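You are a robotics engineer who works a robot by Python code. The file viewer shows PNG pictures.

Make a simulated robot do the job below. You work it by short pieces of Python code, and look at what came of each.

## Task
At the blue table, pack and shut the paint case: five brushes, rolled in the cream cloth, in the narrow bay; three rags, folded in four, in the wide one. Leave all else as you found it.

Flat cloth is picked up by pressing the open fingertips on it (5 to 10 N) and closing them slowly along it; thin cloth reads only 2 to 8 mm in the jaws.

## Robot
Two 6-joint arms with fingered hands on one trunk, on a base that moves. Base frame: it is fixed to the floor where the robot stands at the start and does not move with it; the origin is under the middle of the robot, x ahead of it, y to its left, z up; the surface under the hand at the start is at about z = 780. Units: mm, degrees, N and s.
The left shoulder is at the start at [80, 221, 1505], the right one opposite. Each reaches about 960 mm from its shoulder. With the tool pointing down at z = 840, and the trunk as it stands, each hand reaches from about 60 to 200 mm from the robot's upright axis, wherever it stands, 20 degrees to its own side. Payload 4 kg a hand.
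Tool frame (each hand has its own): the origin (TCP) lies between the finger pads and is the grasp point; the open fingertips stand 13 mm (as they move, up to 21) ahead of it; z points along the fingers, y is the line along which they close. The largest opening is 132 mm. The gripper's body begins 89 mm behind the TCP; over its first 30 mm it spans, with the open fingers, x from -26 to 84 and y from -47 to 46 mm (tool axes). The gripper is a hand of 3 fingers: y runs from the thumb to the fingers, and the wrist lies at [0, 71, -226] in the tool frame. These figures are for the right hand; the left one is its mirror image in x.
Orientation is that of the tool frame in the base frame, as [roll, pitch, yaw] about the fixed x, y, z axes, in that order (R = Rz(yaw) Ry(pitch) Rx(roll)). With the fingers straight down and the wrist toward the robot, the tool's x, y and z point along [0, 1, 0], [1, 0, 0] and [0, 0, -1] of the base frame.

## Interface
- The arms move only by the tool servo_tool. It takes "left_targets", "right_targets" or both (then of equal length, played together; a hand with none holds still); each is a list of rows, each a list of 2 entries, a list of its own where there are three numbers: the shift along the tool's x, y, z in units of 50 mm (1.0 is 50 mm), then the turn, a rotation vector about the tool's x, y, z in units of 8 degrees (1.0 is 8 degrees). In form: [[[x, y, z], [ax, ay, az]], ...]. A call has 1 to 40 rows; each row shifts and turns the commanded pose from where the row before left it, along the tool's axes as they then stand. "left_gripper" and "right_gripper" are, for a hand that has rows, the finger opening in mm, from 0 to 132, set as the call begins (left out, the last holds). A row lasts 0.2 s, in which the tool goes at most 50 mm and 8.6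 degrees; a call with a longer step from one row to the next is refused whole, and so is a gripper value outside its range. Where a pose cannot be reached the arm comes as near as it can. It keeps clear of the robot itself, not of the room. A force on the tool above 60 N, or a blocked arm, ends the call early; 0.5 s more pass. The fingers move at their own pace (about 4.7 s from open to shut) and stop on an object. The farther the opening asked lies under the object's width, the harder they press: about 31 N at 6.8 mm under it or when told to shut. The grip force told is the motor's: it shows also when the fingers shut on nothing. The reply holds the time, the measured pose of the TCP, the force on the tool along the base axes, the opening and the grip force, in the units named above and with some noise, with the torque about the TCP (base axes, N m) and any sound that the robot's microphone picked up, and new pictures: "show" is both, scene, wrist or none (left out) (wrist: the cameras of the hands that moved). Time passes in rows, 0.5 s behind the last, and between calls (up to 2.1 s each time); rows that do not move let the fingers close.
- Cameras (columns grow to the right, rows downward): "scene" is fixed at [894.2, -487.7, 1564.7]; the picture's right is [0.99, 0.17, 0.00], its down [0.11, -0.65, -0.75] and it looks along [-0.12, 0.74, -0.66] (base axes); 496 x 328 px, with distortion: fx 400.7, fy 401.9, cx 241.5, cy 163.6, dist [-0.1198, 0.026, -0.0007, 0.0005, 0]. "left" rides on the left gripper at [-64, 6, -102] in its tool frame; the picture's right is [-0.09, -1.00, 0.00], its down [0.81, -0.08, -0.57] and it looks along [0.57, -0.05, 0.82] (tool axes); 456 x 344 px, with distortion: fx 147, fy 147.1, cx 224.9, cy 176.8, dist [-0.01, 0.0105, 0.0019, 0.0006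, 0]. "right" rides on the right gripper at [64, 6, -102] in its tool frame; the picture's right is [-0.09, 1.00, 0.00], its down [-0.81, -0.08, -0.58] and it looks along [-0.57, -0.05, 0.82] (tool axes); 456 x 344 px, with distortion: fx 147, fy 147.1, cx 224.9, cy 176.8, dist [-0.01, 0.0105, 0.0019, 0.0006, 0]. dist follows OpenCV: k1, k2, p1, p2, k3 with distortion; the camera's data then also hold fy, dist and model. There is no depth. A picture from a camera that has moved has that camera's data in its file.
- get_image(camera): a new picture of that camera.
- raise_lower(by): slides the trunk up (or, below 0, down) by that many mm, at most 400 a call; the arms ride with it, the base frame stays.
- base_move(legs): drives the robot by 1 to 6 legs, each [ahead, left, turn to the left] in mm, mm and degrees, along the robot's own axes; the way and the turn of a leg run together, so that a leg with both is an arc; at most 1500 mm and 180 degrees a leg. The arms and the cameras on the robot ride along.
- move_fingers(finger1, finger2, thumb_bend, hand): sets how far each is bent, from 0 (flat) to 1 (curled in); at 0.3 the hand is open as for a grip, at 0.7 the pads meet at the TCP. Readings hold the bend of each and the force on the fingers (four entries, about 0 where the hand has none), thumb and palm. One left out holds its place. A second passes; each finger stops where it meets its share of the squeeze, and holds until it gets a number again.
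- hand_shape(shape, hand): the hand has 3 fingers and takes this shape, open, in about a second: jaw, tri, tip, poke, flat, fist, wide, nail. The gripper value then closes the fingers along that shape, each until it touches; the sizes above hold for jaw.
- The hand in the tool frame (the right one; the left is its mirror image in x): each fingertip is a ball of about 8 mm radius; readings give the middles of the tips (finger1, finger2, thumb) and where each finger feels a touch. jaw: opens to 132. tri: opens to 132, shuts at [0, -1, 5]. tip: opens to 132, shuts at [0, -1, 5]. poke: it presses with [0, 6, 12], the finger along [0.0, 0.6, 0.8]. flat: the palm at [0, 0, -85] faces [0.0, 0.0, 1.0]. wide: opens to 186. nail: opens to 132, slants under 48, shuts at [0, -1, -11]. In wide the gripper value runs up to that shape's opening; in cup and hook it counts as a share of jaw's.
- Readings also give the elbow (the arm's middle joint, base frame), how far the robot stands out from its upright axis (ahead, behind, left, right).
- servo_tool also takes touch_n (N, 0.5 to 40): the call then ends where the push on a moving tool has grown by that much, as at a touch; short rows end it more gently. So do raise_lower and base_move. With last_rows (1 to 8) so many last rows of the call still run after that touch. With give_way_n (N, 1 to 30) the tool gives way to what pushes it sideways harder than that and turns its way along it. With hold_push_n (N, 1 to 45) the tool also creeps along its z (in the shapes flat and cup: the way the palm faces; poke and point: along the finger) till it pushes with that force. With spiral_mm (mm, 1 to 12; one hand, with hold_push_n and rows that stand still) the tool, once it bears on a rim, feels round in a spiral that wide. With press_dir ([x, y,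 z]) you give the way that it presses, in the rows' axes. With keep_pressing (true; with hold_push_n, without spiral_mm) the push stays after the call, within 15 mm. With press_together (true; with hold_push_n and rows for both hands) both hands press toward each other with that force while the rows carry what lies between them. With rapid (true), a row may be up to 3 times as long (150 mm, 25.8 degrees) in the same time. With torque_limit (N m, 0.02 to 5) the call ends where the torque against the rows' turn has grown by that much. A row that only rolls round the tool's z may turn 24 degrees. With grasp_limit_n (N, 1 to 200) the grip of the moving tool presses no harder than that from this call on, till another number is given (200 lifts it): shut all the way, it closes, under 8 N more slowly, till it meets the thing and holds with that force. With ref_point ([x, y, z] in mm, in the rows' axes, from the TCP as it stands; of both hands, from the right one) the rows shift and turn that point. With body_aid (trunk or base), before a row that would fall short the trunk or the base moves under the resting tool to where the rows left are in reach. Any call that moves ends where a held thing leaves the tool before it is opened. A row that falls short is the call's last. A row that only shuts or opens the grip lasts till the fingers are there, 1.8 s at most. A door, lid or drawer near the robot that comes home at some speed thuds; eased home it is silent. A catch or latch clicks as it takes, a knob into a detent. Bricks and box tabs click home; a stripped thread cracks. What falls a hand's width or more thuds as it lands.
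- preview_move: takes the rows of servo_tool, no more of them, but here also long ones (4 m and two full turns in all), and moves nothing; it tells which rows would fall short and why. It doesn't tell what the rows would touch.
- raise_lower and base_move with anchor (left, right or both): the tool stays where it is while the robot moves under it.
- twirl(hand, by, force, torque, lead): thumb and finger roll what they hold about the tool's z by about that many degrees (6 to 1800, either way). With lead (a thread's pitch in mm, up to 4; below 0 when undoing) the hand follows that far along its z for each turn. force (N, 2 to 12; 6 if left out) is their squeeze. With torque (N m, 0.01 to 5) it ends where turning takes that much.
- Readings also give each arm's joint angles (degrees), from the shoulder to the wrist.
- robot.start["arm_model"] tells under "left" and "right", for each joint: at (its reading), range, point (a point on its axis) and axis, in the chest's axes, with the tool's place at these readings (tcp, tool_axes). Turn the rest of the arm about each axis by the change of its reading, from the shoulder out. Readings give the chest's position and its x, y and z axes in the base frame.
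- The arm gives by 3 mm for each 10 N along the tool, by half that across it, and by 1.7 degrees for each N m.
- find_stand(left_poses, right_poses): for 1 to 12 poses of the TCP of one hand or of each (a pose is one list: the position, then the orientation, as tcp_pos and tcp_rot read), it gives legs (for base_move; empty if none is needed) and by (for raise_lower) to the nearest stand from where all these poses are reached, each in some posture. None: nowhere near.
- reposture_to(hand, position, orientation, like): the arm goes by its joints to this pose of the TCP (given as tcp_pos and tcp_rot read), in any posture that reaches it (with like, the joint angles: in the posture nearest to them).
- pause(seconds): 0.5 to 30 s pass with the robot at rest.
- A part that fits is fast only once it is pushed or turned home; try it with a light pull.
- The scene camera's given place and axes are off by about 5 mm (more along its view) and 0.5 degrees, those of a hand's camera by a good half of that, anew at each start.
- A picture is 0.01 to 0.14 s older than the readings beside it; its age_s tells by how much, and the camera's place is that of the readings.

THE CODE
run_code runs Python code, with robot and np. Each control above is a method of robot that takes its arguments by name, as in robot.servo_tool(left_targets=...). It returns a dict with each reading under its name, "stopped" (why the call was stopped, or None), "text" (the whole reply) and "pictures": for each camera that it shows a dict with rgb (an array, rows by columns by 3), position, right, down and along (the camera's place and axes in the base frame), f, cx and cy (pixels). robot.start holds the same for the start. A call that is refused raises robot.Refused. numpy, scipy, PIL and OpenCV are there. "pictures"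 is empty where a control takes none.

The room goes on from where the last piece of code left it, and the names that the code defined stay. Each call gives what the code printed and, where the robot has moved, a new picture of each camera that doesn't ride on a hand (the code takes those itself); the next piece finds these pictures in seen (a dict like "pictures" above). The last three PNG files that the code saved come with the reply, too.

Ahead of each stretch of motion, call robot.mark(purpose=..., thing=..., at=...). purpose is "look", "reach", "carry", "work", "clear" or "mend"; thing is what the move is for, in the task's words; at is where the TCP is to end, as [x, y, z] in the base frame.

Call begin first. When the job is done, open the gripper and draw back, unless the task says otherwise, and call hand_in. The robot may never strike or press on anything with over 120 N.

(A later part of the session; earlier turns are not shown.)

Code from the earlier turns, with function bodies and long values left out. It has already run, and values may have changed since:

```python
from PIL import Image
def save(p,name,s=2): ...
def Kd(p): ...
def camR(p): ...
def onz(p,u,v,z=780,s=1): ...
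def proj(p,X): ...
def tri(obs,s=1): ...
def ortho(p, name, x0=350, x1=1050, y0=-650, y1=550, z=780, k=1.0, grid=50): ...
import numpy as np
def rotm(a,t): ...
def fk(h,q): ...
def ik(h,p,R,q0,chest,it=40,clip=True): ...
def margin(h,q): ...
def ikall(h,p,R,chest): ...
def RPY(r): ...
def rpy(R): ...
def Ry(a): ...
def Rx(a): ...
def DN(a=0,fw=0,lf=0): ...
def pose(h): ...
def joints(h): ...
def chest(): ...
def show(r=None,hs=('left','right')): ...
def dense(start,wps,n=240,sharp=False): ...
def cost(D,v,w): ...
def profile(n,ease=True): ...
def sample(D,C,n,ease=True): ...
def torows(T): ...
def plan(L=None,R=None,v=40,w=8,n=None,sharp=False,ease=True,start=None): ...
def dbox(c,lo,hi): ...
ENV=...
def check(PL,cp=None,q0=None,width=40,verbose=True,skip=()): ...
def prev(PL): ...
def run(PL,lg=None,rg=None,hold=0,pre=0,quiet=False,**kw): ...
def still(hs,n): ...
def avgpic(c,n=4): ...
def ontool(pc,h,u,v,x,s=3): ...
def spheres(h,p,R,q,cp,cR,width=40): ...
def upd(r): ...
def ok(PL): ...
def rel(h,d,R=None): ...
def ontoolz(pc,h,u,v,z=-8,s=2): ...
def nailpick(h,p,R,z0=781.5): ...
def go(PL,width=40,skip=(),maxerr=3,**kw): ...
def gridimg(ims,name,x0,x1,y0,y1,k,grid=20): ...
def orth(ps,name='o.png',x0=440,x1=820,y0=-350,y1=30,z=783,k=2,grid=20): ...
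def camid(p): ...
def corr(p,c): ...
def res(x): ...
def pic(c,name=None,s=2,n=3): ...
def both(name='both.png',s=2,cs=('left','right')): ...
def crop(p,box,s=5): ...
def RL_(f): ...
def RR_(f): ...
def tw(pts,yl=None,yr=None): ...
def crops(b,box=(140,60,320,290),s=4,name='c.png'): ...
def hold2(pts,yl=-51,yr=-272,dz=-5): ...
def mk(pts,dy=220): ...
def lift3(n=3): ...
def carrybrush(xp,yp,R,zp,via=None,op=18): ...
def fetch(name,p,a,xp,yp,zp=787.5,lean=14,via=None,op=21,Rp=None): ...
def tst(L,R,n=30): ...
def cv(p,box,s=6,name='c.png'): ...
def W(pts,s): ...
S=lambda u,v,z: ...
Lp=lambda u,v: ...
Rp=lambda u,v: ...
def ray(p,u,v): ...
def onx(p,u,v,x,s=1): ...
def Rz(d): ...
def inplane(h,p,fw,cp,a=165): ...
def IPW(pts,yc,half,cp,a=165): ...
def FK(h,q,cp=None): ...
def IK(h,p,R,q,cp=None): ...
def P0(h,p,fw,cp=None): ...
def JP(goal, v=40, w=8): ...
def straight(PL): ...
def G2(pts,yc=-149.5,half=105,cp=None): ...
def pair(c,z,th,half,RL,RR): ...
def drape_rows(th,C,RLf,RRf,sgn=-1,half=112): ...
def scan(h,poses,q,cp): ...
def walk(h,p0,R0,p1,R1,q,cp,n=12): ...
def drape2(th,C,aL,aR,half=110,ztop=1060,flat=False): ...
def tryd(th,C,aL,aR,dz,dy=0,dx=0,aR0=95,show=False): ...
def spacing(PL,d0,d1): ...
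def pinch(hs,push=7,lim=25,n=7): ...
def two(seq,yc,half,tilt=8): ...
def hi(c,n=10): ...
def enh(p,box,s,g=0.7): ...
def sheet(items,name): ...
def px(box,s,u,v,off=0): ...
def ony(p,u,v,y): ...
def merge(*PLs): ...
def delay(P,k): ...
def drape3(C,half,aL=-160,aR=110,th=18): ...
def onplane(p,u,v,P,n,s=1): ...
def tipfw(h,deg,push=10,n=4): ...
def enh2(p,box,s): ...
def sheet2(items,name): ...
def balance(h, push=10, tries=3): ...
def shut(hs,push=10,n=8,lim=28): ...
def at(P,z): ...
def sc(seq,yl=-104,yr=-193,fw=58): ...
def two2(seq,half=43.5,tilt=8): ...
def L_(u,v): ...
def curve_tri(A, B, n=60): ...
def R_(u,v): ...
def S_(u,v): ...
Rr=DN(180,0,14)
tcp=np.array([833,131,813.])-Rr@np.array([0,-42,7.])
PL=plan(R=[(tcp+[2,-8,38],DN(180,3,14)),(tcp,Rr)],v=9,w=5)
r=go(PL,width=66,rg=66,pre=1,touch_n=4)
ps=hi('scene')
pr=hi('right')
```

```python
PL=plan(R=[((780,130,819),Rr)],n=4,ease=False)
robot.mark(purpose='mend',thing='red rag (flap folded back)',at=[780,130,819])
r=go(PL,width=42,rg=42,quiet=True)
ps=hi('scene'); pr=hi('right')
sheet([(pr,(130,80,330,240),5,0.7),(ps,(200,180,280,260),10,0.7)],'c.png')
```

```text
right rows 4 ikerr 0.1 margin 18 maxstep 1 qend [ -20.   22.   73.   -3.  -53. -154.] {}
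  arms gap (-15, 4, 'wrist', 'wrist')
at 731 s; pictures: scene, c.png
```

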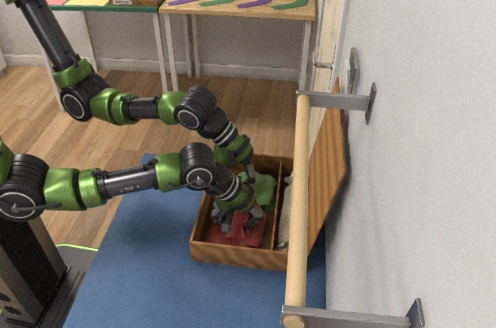

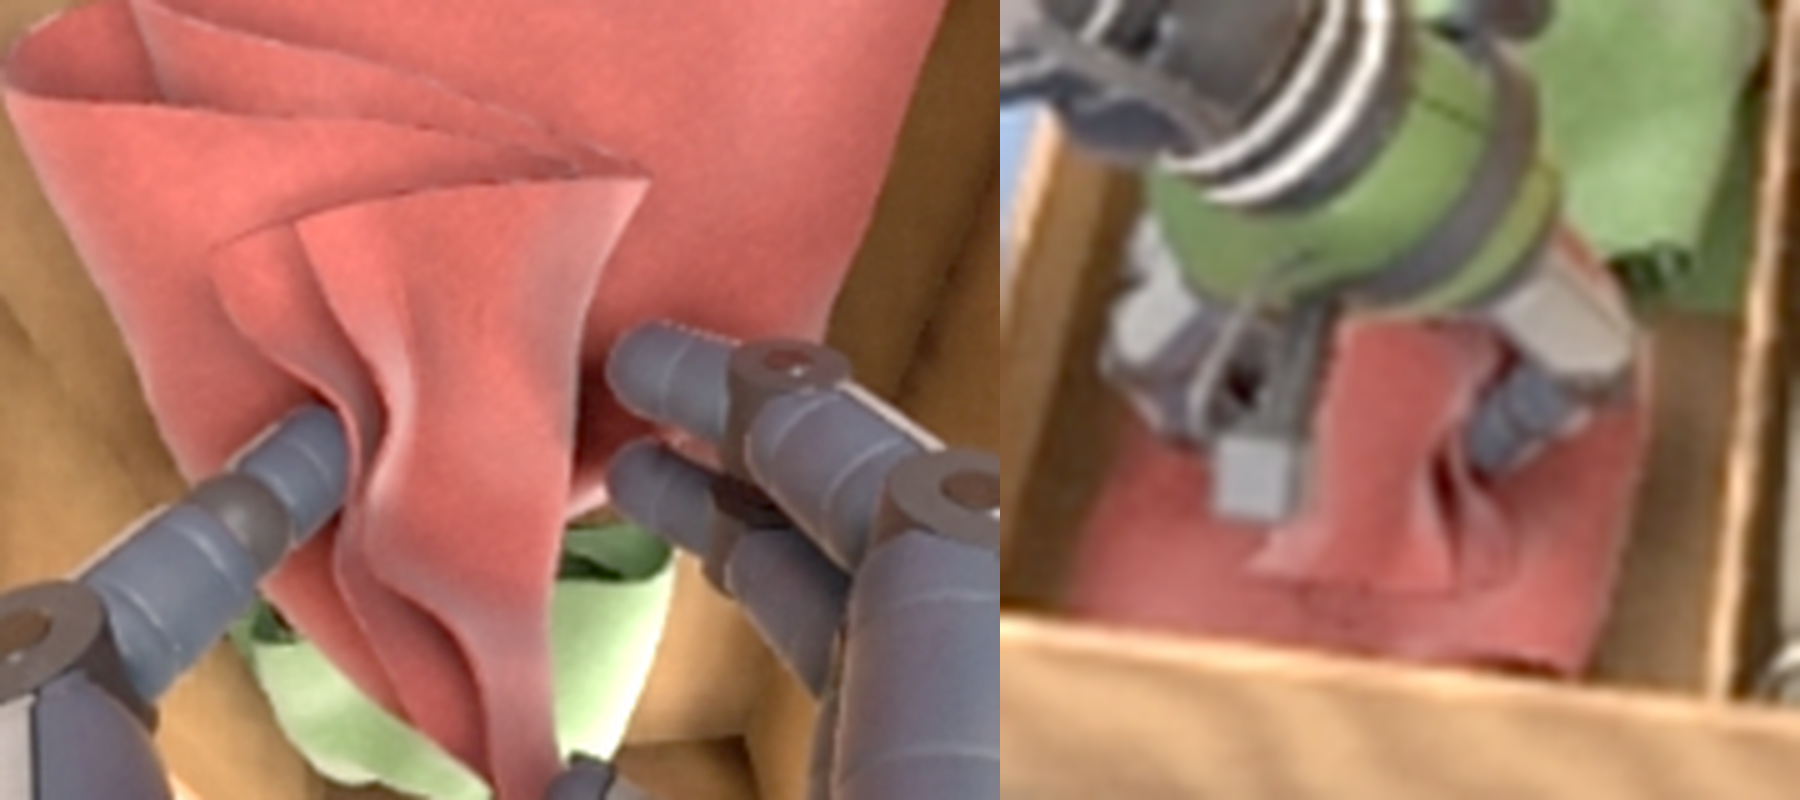

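```python
PL=plan(R=[((776,130,828),Rr),((769,129,838),Rr)],n=6,ease=False)
r=go(PL,width=20,rg=0,hold=3,grasp_limit_n=20)
ps=hi('scene'); pr=hi('right')
sheet([(pr,(130,80,330,240),5,0.7),(ps,(200,180,280,260),10,0.7)],'c.png')
```

```text
right rows 6 ikerr 0.1 margin 18 maxstep 1 qend [ -20.   20.   79.   -3.  -58. -154.] {}
  arms gap (-25, 6, 'wrist', 'wrist')
t 733.7 stopped None base [140.8, 117.9, 0.1] chest [146.5, 118.8, 1376.8] 
  right [768.4, 129.3, 837.5] [179.8, 14.0, -90.5] F [1.4, 0.8, -1.5] w 0.0 g 19.6 q [ -20.6   19.5   80.4   -3.8  -58.2 -153.1] ff [0.0, 0.1, 0.0, 0.1, 0.1, 0.1]
at 734 s; pictures: scene, c.png
```

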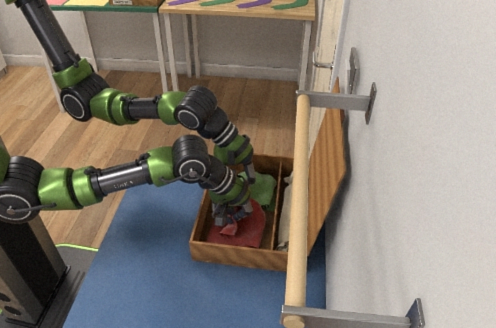

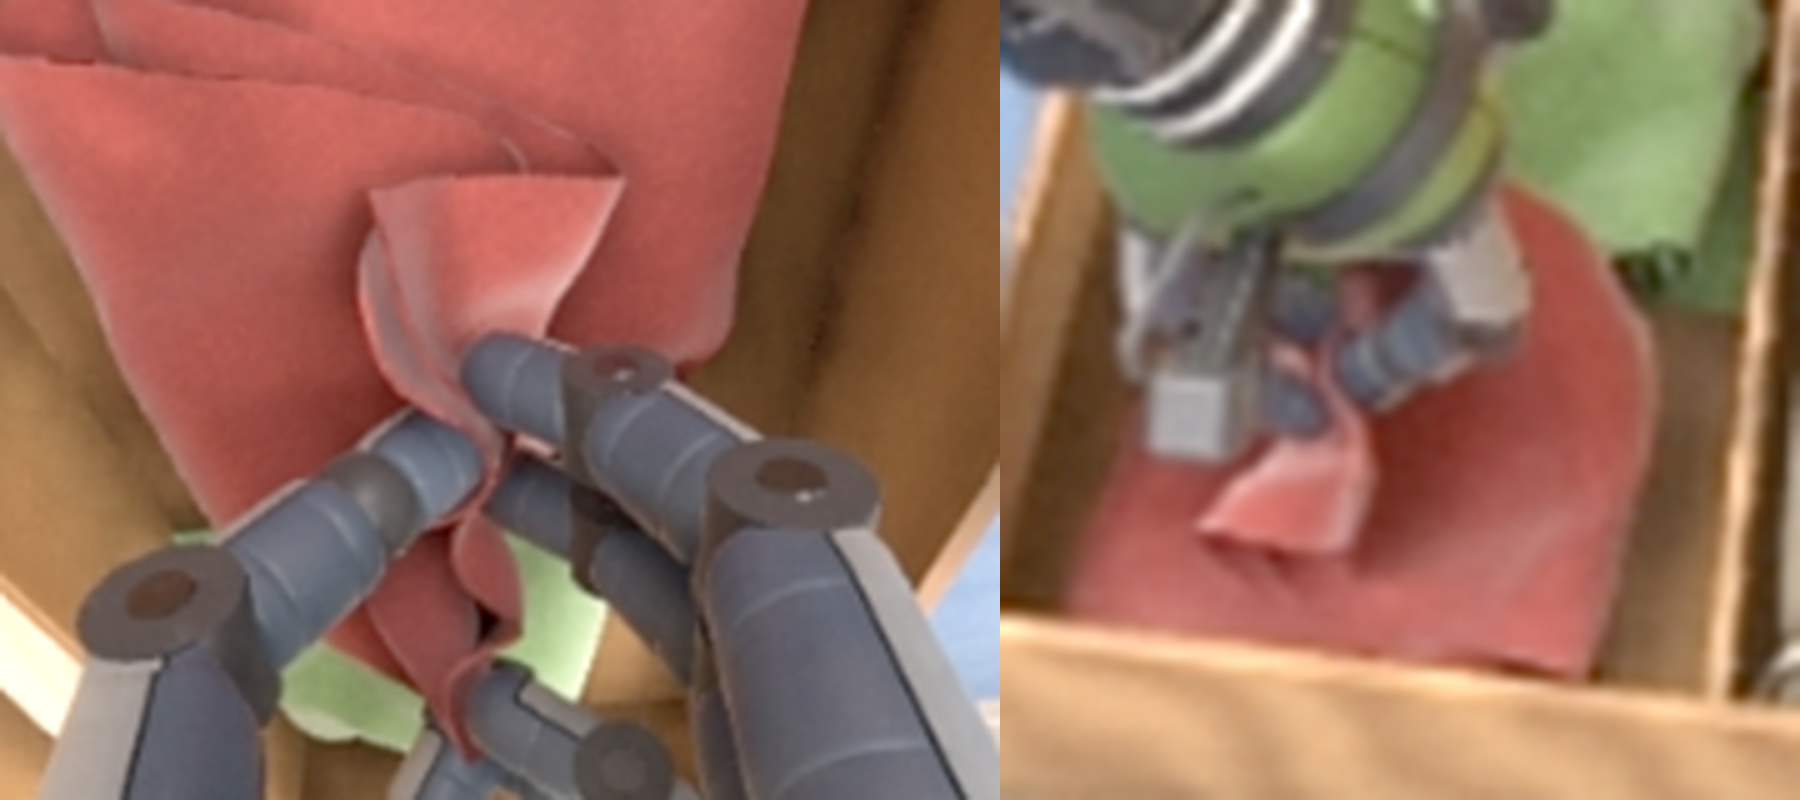

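```python
PL=plan(L=[((768,177,866),DN(-178,4,-9))],R=[((764,118,858),DN(180,0,12)),((757,104,864),DN(180,2,10))],v=8,w=5)
robot.mark(purpose='mend',thing='red rag (flap folded back)',at=[757,104,864])
r=go(PL,width=4)
ps=hi('scene'); pr=hi('right'); pl=hi('left')
sheet([(pl,(140,90,320,240),4,0.7),(pr,(130,80,330,240),4,0.7),(ps,(200,180,280,260),8,0.7)],'c.png')
```

```text
left rows 7 ikerr 0.0 margin 14 maxstep 1 qend [ -16.   16.   90.   -7.  -62. -158.] {}
right rows 7 ikerr 0.1 margin 17 maxstep 2 qend [ -20.   17.   88.   -7.  -63. -155.] {}
  arms gap (-29, 2, 'wrist', 'wrist')
t 735.7 stopped None base [140.8, 117.9, 0.1] chest [146.4, 118.7, 1376.8] 
  left [768.1, 176.4, 866.7] [-176.4, -8.8, -88.0] F [0.0, -2.3, 0.6] w 0.0 g 20.1 q [ -16.1   15.4   91.1   -7.2  -62.6 -157.6] ff [0.1, 0.0, 0.0, 0.1, 0.1, 0.0]
  right [757.4, 104.9, 864.0] [-178.0, 9.9, -89.5] F [0.9, 2.7, -1.4] w 0.0 g 20.0 q [ -20.4   16.7   89.    -7.   -63.2 -155.5] ff [0.0, 0.1, 0.0, 0.0, 0.1, 0.0]
at 736 s; pictures: scene
```

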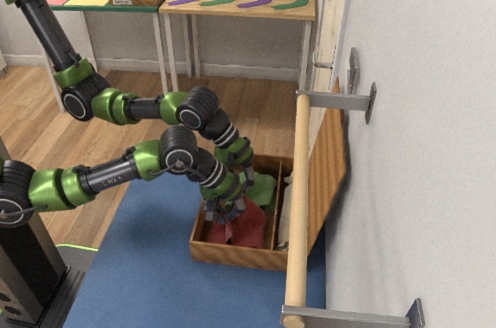

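```python
sheet([(pl,(140,90,320,240),5,0.7),(pr,(130,80,330,240),5,0.7)],'c2.png')
Image.fromarray(enh(ps,(200,180,280,260),10,0.6)).save('s.png')
```

```text
at 736 s; pictures: c2.png, s.png
```

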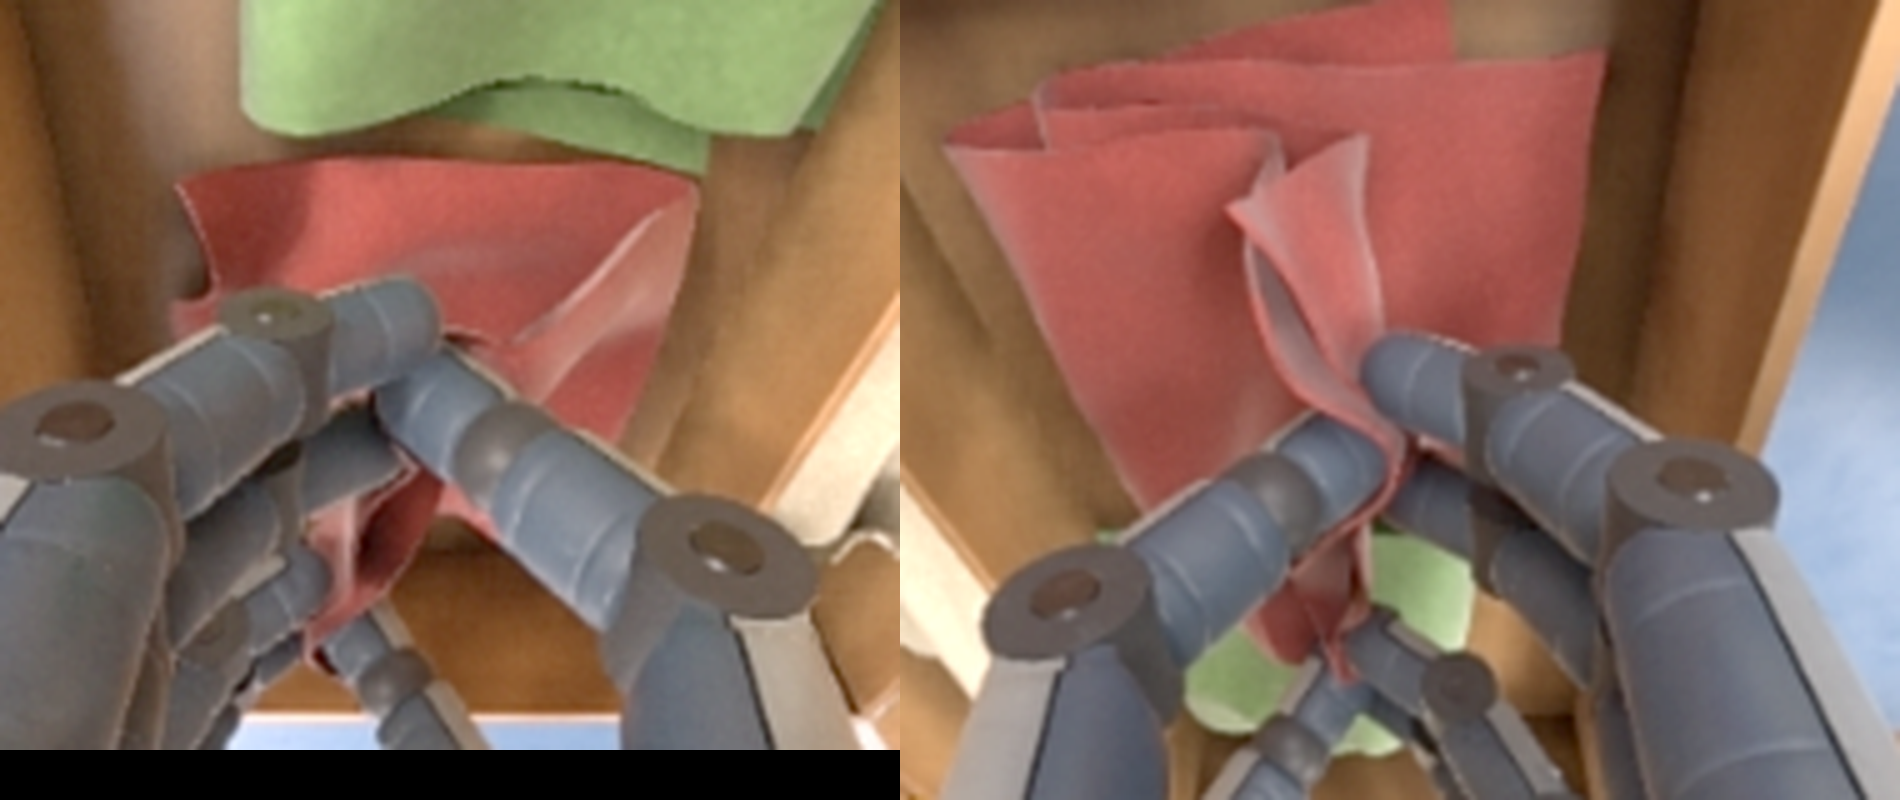

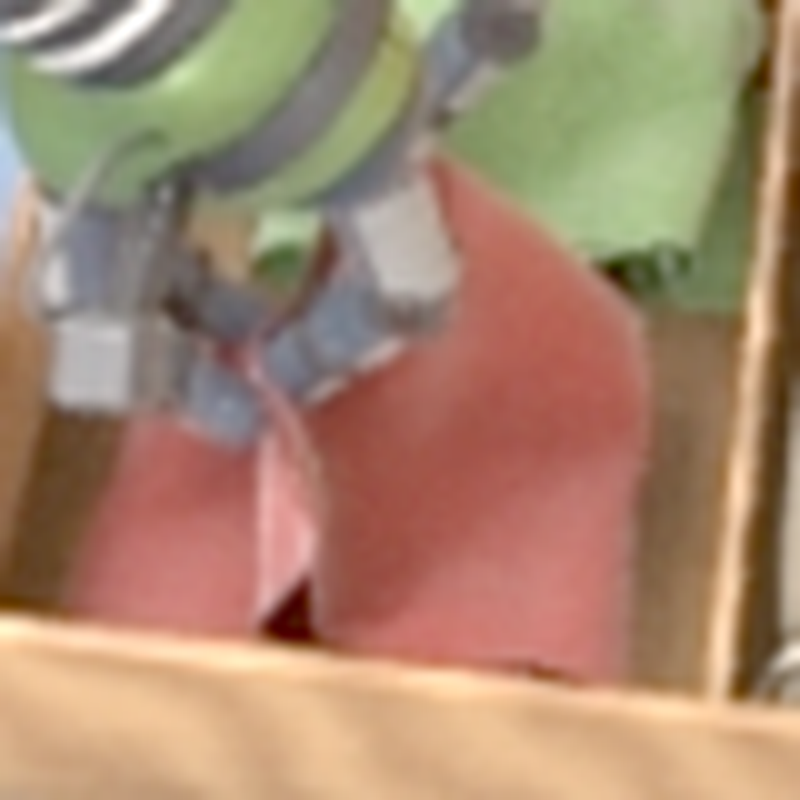

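```python
ENV['cfront']=([680,27,780],[692,345,853])
PL=plan(L=[((758,176,852),DN(-180,1,-9)),((749,175,832),DN(-180,0,-9))],R=[((746,106,854),DN(180,-1,10)),((735,107,837),DN(180,-3,10))],v=7,w=4)
robot.mark(purpose='mend',thing='red rag (flap folded back)',at=[735,107,837])
r=go(PL,width=4,touch_n=5)
ps=hi('scene'); pr=hi('right'); pl=hi('left')
sheet([(pl,(140,90,320,240),5,0.7),(pr,(130,80,330,240),5,0.7)],'c2.png')
```

```text
left rows 7 ikerr 0.1 margin 11 maxstep 1 qend [ -16.   15.   87.   -4.  -61. -160.] {}
right rows 7 ikerr 0.1 margin 16 maxstep 1 qend [ -21.   17.   85.   -5.  -64. -156.] {('finger', 'cfront'): (7, 7)}
  arms gap (-22, 0, 'wrist', 'wrist')
t 738.1 stopped None base [140.8, 117.9, 0.1] chest [146.5, 118.7, 1376.8] 
  left [749.1, 175.3, 831.9] [179.8, -9.2, -89.8] F [0.1, 0.5, 1.1] w 0.0 g 19.6 q [ -15.7   14.1   87.8   -3.9  -61.3 -160. ] ff [0.0, 0.0, 0.0, 0.1, 0.0, 0.0]
  right [735.1, 106.3, 836.6] [177.3, 9.9, -90.4] F [1.1, 1.7, -1.5] w 0.0 g 20.2 q [ -20.7   15.8   86.7   -5.7  -64.4 -155. ] ff [0.1, 0.0, 0.0, 0.1, 0.0, 0.0]
at 738 s; pictures: scene, c2.png
```

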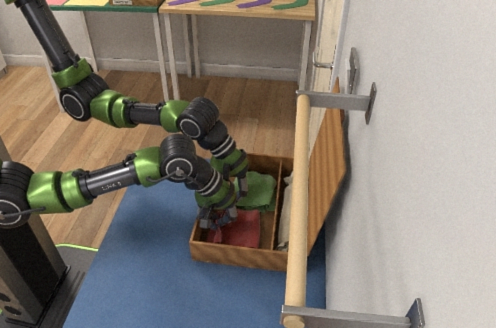

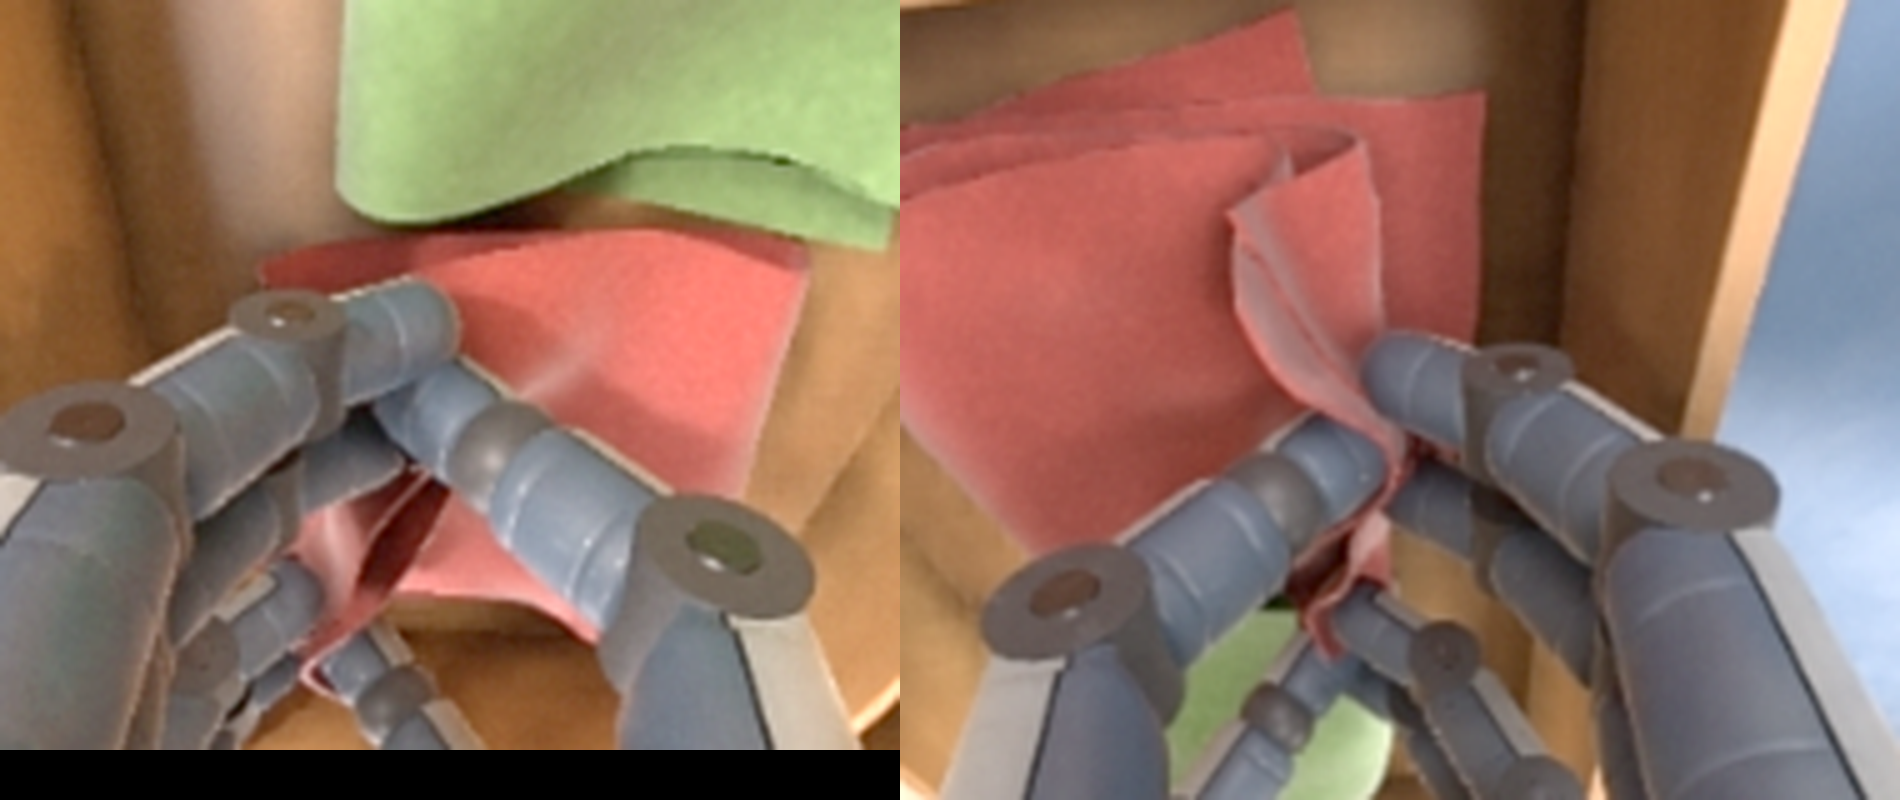

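```python
PL=plan(L=[((745,174,831),DN(-180,0,-9))],R=[((727,108,846),DN(180,-5,10)),((719,109,851),DN(180,-6,10))],v=6,w=4)
r=go(PL,width=16,touch_n=5)
ps=hi('scene'); pr=hi('right'); pl=hi('left')
sheet([(pl,(140,90,320,240),5,0.7),(pr,(110,80,310,240),5,0.7)],'c2.png')
```

```text
left rows 5 ikerr 0.0 margin 12 maxstep 0 qend [ -16.   14.   87.   -4.  -61. -160.] {('finger', 'cfront'): (12, 5)}
right rows 5 ikerr 0.1 margin 16 maxstep 2 qend [ -21.   16.   88.   -4.  -70. -156.] {('finger', 'cfront'): (2, 2)}
  arms gap (-20, 1, 'wrist', 'wrist')
t 739.8 stopped None base [140.8, 117.9, 0.1] chest [146.3, 118.8, 1376.8] 
  left [744.4, 174.0, 832.0] [-179.8, -8.8, -90.4] F [-0.8, -2.4, 2.6] w 0.0 g 19.7 q [ -16.2   13.4   88.8   -4.2  -61.3 -160.3] ff [0.0, 0.0, 0.1, 0.1, 0.0, 0.0]
  right [718.8, 109.5, 850.8] [174.0, 9.9, -89.9] F [1.8, 3.8, -2.7] w 0.0 g 20.1 q [ -21.1   15.8   89.6   -4.1  -70.2 -155.8] ff [0.1, 0.0, 0.1, 0.0, 0.0, 0.0]
at 740 s; pictures: scene, c2.png
```

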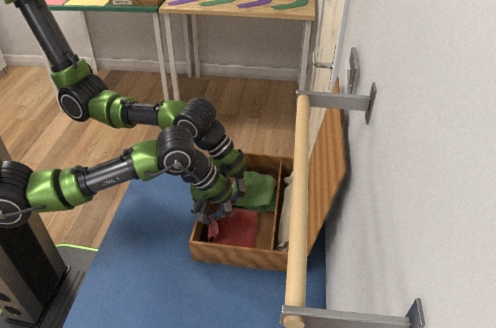

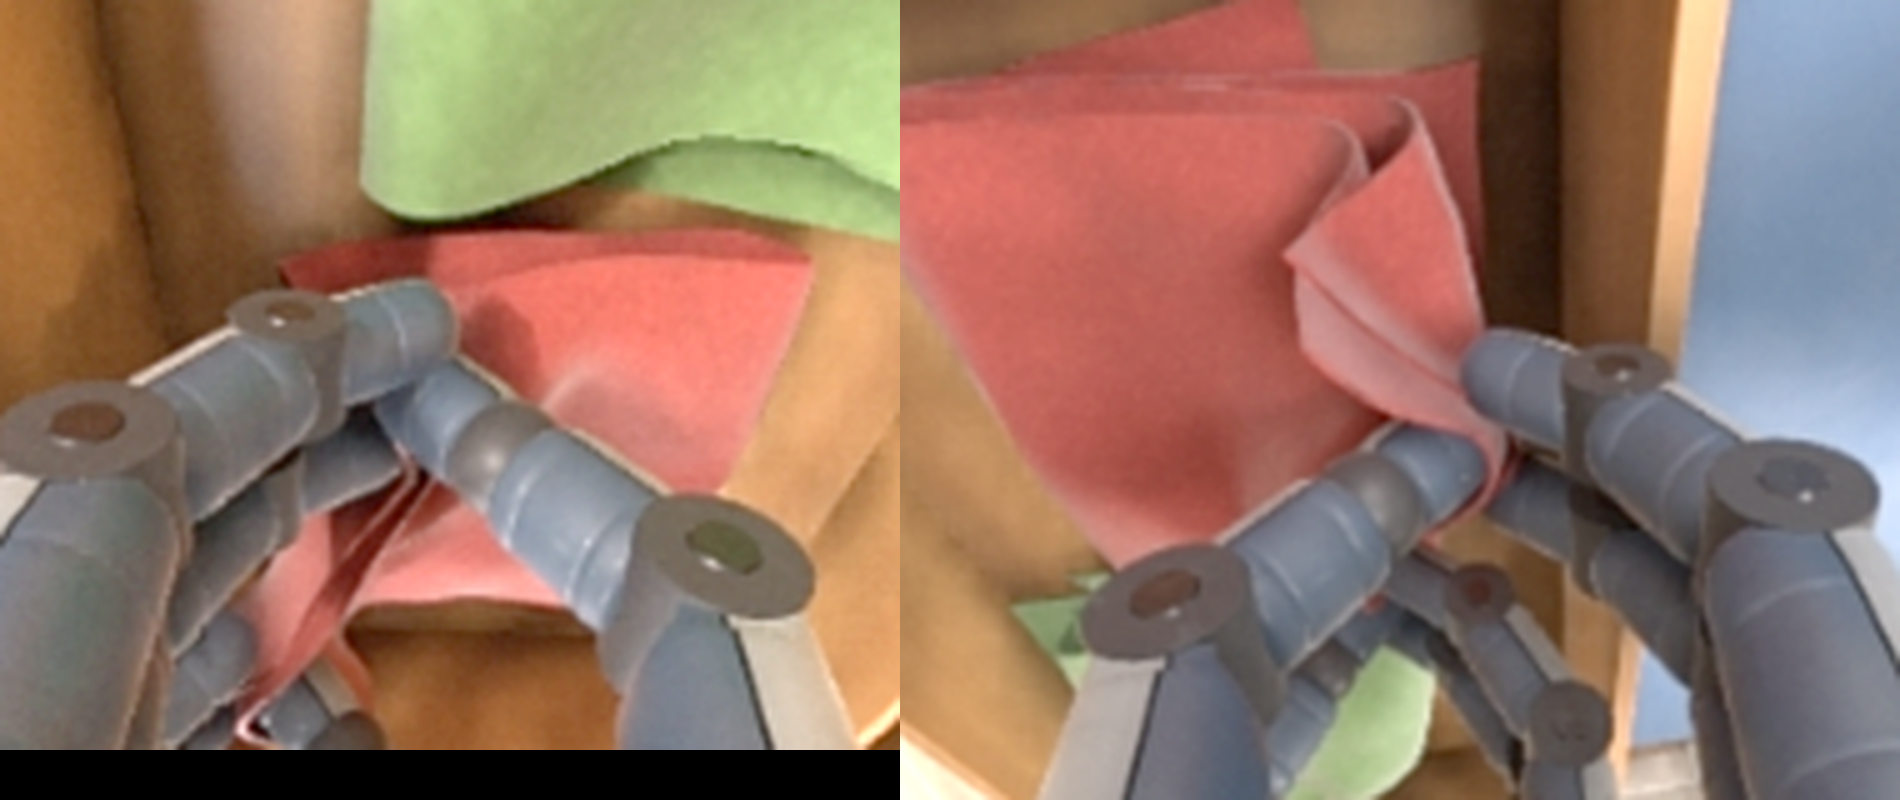

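```python
PL=plan(L=[((775,175,850),DN(-180,3,-9)),((812,176,882),DN(-179,6,-9)),((833,176,898),DN(-179,8,-9))],R=[((768,108,866),DN(180,0,10)),((818,108,898),DN(180,5,10)),((846,108,914),DN(180,8,10))],v=14,w=4)
robot.mark(purpose='mend',thing='red rag (second fold)',at=[846,108,914])
r=go(PL,width=4)
ps=hi('scene'); pr=hi('right'); pl=hi('left')
sheet([(pl,(110,80,290,230),5,0.7),(pr,(150,70,350,230),5,0.7)],'c2.png')
```

```text
left rows 13 ikerr 0.1 margin 12 maxstep 1 qend [ -14.   24.   82.   -6.  -58. -160.] {('finger', 'cfront'): (15, 0)}
right rows 13 ikerr 0.1 margin 16 maxstep 1 qend [ -18.   29.   77.   -8.  -58. -156.] {('finger', 'cfront'): (7, 0)}
  arms gap (-25, 12, 'wrist', 'wrist')
t 742.8 stopped None base [140.8, 117.9, 0.1] chest [147.3, 118.8, 1376.8] 
  left [834.2, 176.6, 897.4] [-172.4, -9.2, -88.6] F [1.0, -1.4, 1.0] w 0.0 g 20.1 q [ -14.4   23.6   83.2   -6.7  -58.7 -159.1] ff [0.1, 0.0, 0.0, 0.0, 0.1, 0.0]
  right [846.2, 108.1, 914.0] [-172.3, 10.4, -90.1] F [-0.1, 1.8, -3.1] w 0.0 g 19.9 q [ -18.4   27.9   79.1   -8.   -58.8 -155.9] ff [0.0, 0.0, 0.0, 0.0, 0.0, 0.0]
at 743 s; pictures: scene, c2.png
```

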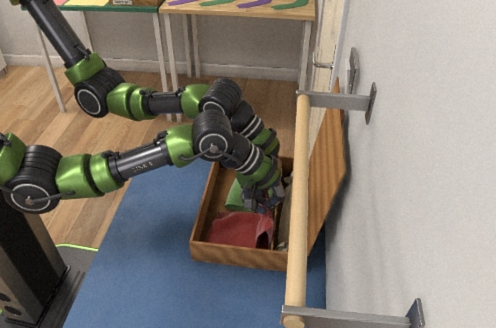

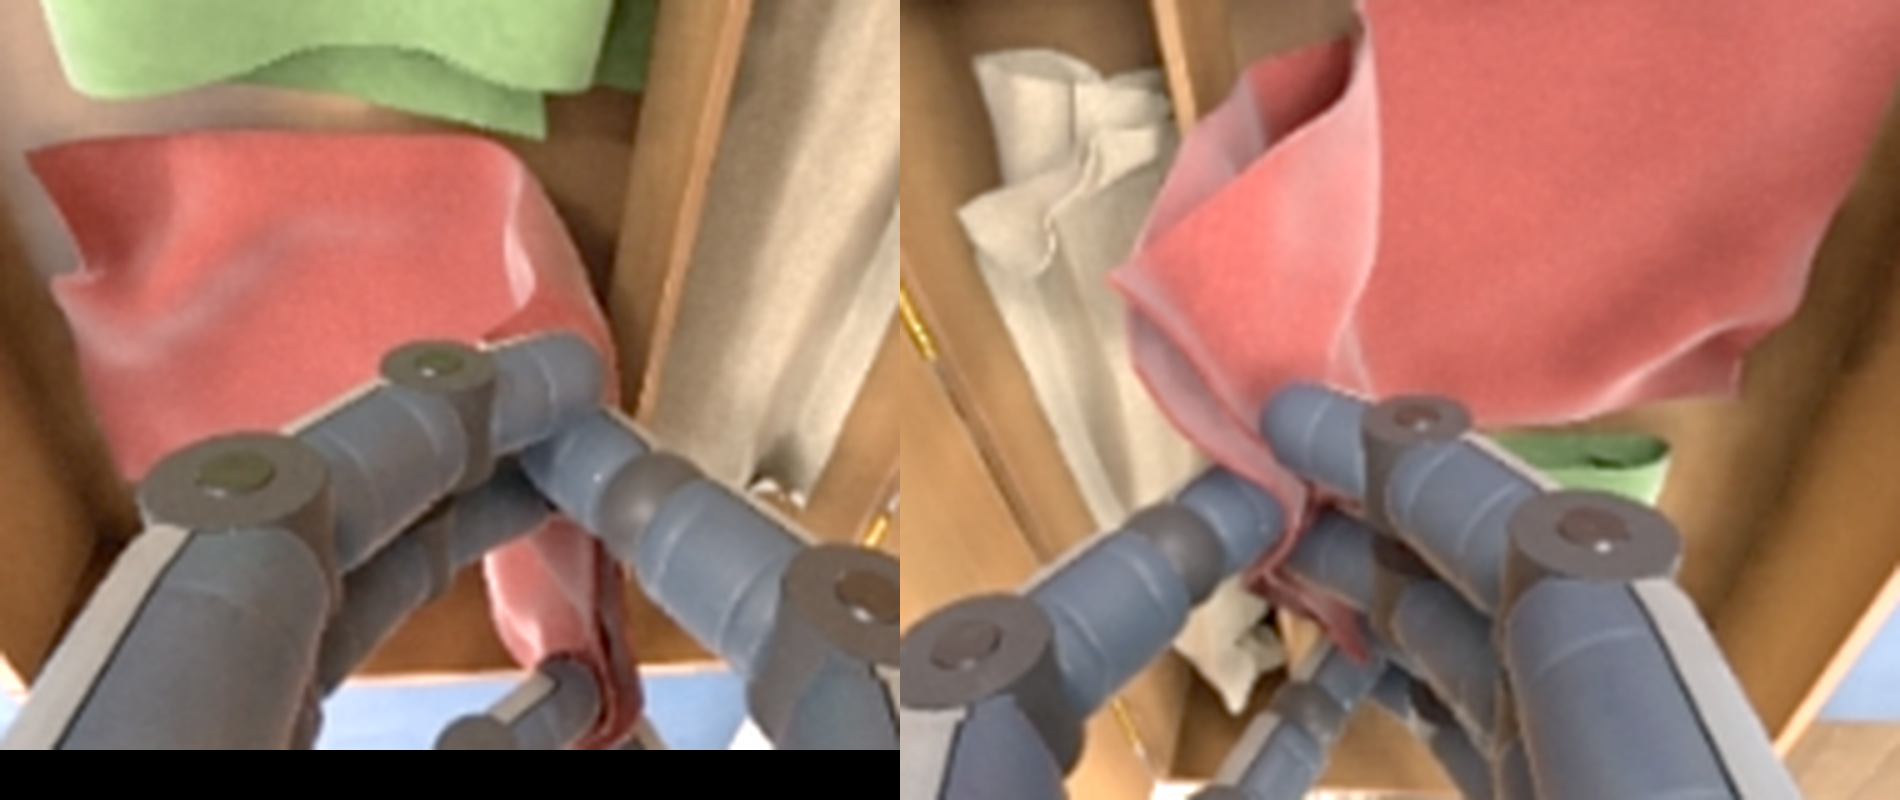

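```python
def R_(u,v): return (pr,)+px((150,70,350,230),5,u,v,900)
def L_(u,v): return (pl,)+px((110,80,290,230),5,u,v)
print(onz(*R_(1360,30),800),onz(*R_(1245,70),798),onz(*L_(520,165),800),onz(*L_(28,152),792))
PL=plan(L=[((833,176,890),DN(-179,8,-9)),((815,176,872),DN(-179,7,-9)),((788,176,847),DN(-180,4,-9)),((764,176,827),DN(-180,0,-9))],R=[((846,107,900),DN(180,8,10)),((820,107,878),DN(180,7,10)),((785,107,850),DN(180,4,10)),((752,107,828),DN(180,0,10))],v=13,w=4)
robot.mark(purpose='work',thing='red rag (second fold)',at=[752,107,828])
r=go(PL,width=4)
ps=hi('scene'); pr=hi('right'); pl=hi('left')
sheet([(pl,(140,90,320,240),5,0.7),(pr,(110,70,310,230),5,0.7)],'c2.png')
```

```text
[835.7  66.3 800. ] [864.   72.4 798. ] [836.  186.6 800. ] [721.  176.1 792. ]
left rows 13 ikerr 0.1 margin 11 maxstep 1 qend [ -15.   17.   83.   -4.  -59. -161.] {}
right rows 13 ikerr 0.1 margin 16 maxstep 2 qend [ -20.   17.   82.   -7.  -59. -155.] {}
  arms gap (-24, 5, 'wrist', 'wrist')
t 745.8 stopped None base [140.8, 117.9, 0.1] chest [146.5, 118.8, 1376.8] 
  left [764.3, 176.2, 825.8] [-179.8, -9.1, -90.0] F [0.5, 0.1, 0.0] w 0.0 g 19.7 q [ -15.2   16.1   84.    -3.6  -59.1 -160.8] ff [0.0, 0.1, 0.0, 0.0, 0.1, 0.1]
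  right [752.3, 106.6, 827.9] [-179.8, 9.7, -90.0] F [-0.3, 0.8, -1.3] w 0.0 g 20.0 q [ -20.6   16.6   83.7   -7.1  -59.5 -154.7] ff [0.0, 0.0, 0.0, 0.1, 0.0, 0.0]
at 746 s; pictures: scene, c2.png
```

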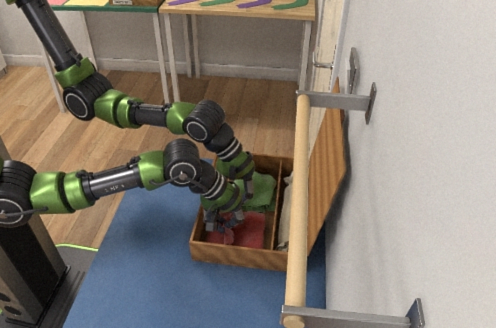

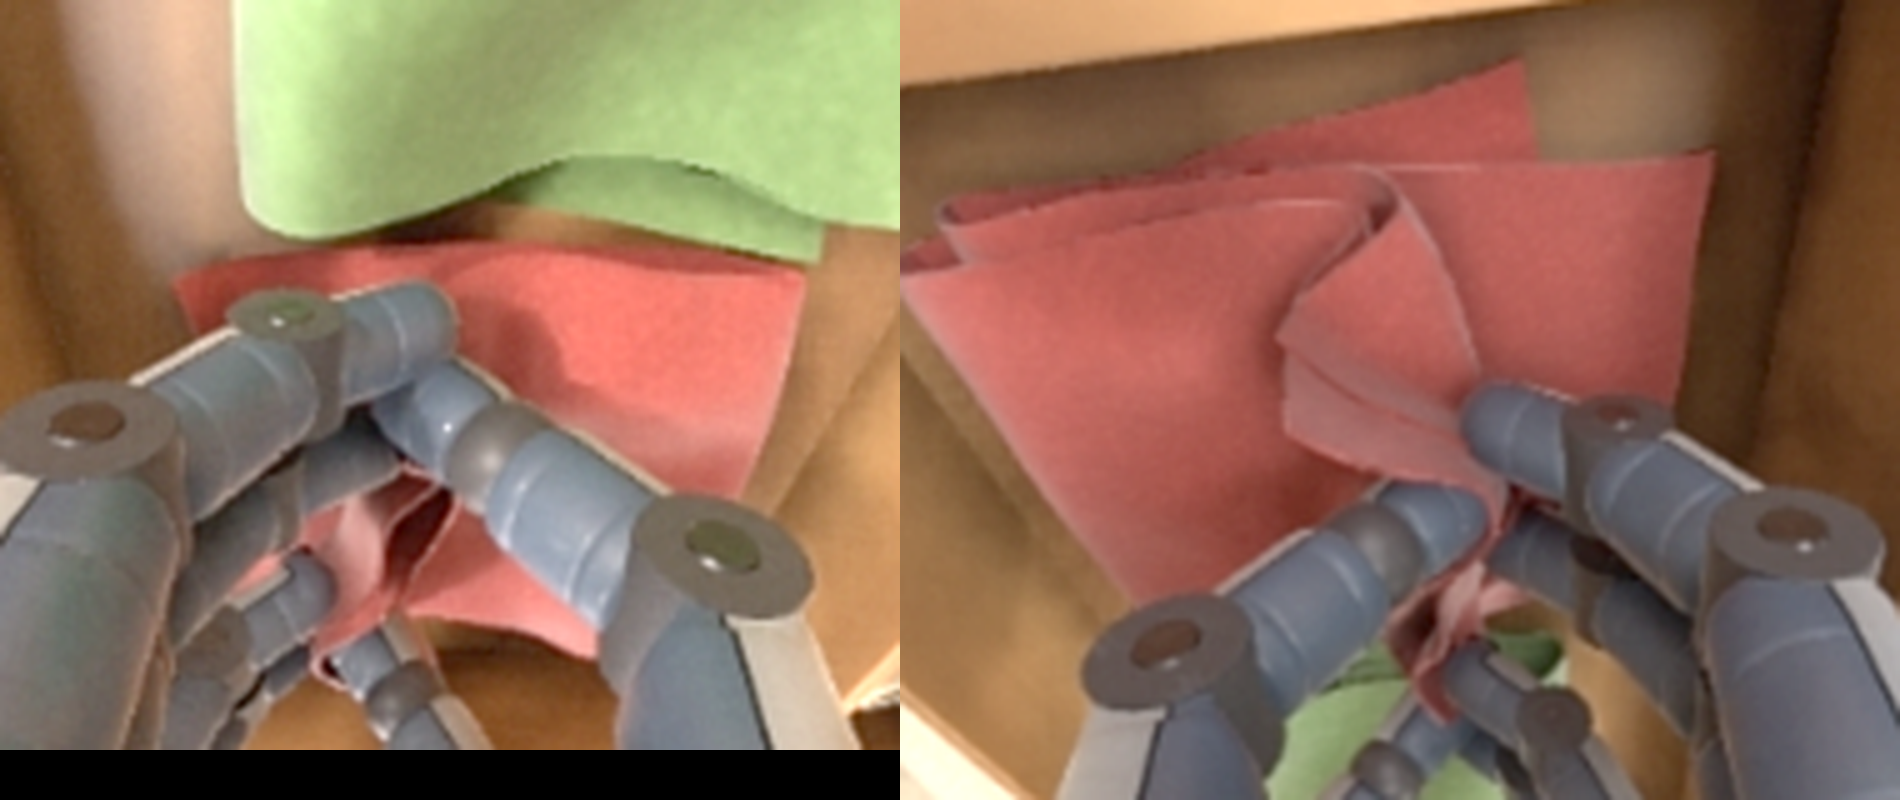

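```python
PLl=plan(L=[((756,177,828),DN(-180,0,-9)),((748,180,845),DN(-180,0,-9)),((746,200,890),DN(-178,3,-8)),((740,260,940),DN(-175,6,-4))],v=18,w=5)
robot.mark(purpose='clear',thing='red rag',at=[740,260,940])
r=go(PLl,width=18,lg=18,pre=3,quiet=True)
PL=plan(R=[((741,104,827),DN(135,0,6))],v=8,w=7)
robot.mark(purpose='work',thing='red rag (second fold)',at=[741,104,827])
r=go(PL,width=4)
ps=hi('scene'); pr=hi('right'); pl=hi('left')
sheet([(pl,(170,110,300,240),6,0.7),(pr,(110,70,310,230),5,0.7)],'c2.png')
```

```text
left rows 11 ikerr 0.2 margin 7 maxstep 3 qend [  -9.   12.  108.   -7.  -75. -165.] {}
  arms gap (-19, 1, 'wrist', 'wrist')
right rows 9 ikerr 0.2 margin 20 maxstep 7 qend [ -26.   23.   75.  -33.  -83. -107.] {('finger', 'cfront'): (12, 9)}
  arms gap (24, 9, 'palm', 'wrist')
t 751.9 stopped None base [140.8, 117.9, 0.1] chest [146.4, 119.2, 1376.8] 
  right [740.5, 103.9, 826.8] [175.7, 4.1, -135.2] F [0.3, 0.2, -1.2] w 0.0 g 20.3 q [ -26.6   22.2   76.5  -32.7  -83.4 -107.5] ff [0.0, 0.0, 0.0, 0.0, 0.0, 0.0]
at 752 s; pictures: scene, c2.png
```

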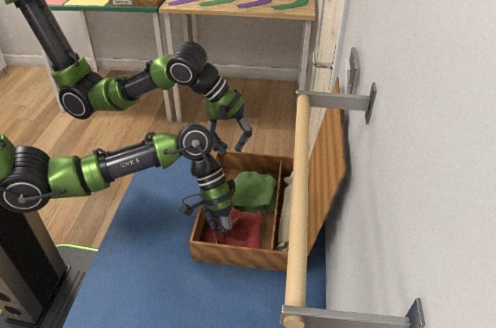

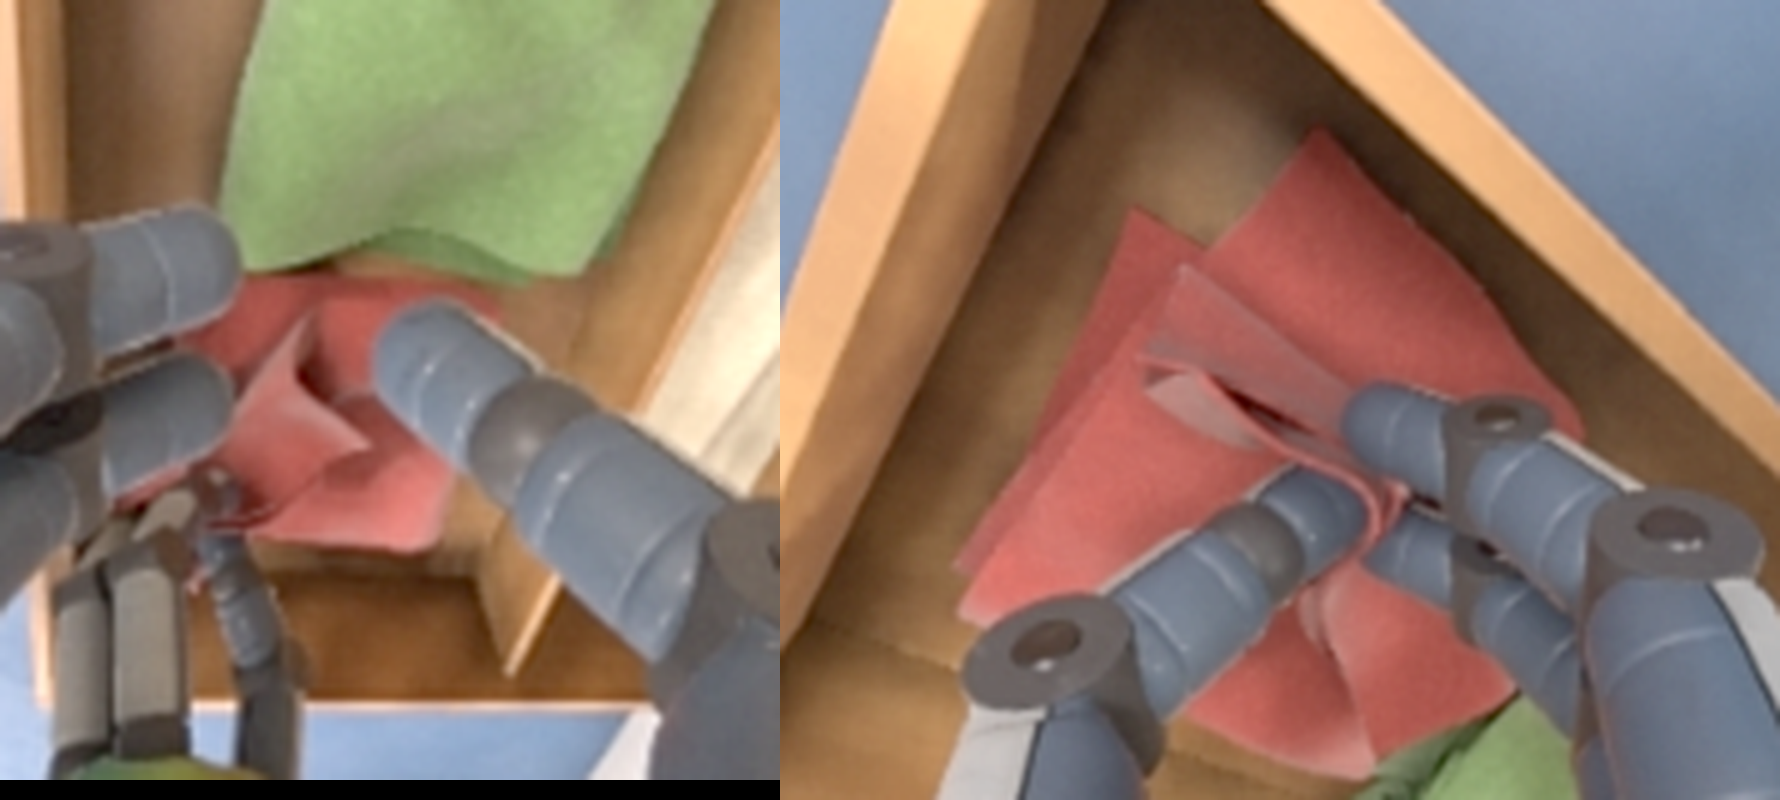

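```python
Image.fromarray(enh(ps,(195,180,280,260),10,0.6)).save('s.png')
def R_(u,v): return (pr,)+px((110,70,310,230),5,u,v,780)
def L_(u,v): return (pl,)+px((170,110,300,240),6,u,v)
print(tri([L_(310,315),R_(1375,765)]),tri([L_(370,445),R_(1305,600)]),tri([L_(370,445),R_(1330,650)]))
print('fold',tri([L_(428,550),R_(962,610)]),'lower',onz(*R_(1320,127),793),onz(*R_(1137,207),789))
```

```text
(array([784.3, 170.7, 812.4]), [20.8, 20.8]) (array([792.2, 127.8, 799.6]), [7.6, 7.6]) (array([791.1, 135.9, 810.2]), [5.4, 5.4])
fold (array([836.4,  65.8, 796.7]), [1.6, 1.6]) lower [703.6  69.7 793. ] [733.6  53.3 789. ]
at 752 s; pictures: s.png
```

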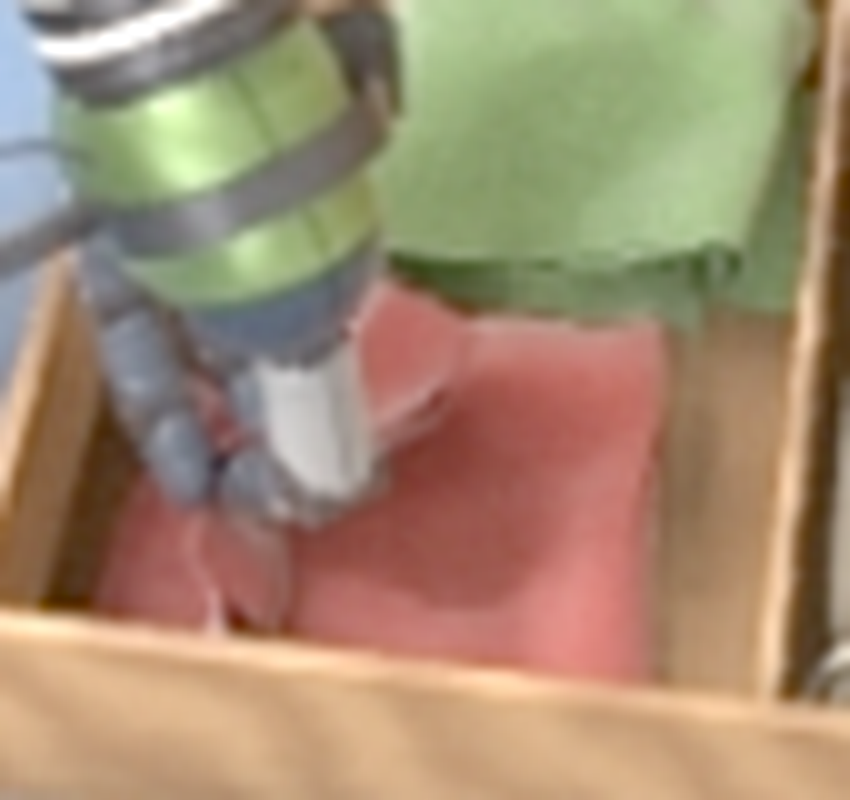

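```python
PL=plan(R=[((737,107,831),DN(135,0,6)),((733,109,850),DN(138,0,6)),((735,95,895),DN(150,4,6)),((745,30,935),DN(172,8,6))],v=16,w=7)
robot.mark(purpose='clear',thing='red rag',at=[745,30,935])
r=go(PL,width=18,rg=18,pre=3)
ps=hi('scene'); pr=hi('right'); pl=hi('left')
sheet([(pl,(170,110,300,240),5,0.7),(pr,(160,110,290,240),5,0.7),(ps,(195,180,280,260),7,0.7)],'c2.png')
```

```text
right rows 12 ikerr 0.2 margin 17 maxstep 6 qend [ -16.   13.  105.  -13.  -72. -155.] {('finger', 'cfront'): (3, 2)}
  arms gap (8, 5, 'wrist', 'wrist')
t 755.9 stopped None base [140.8, 117.9, 0.1] chest [146.2, 118.7, 1376.8] 
  right [745.3, 29.7, 935.2] [-172.6, 7.0, -98.0] F [0.7, 0.4, -1.0] w 18.6 g 0.1 q [ -16.    12.3  106.4  -13.4  -72.7 -154.5] ff [0.0, 0.1, 0.0, 0.0, 0.1, 0.0]
at 756 s; pictures: scene, c2.png
```

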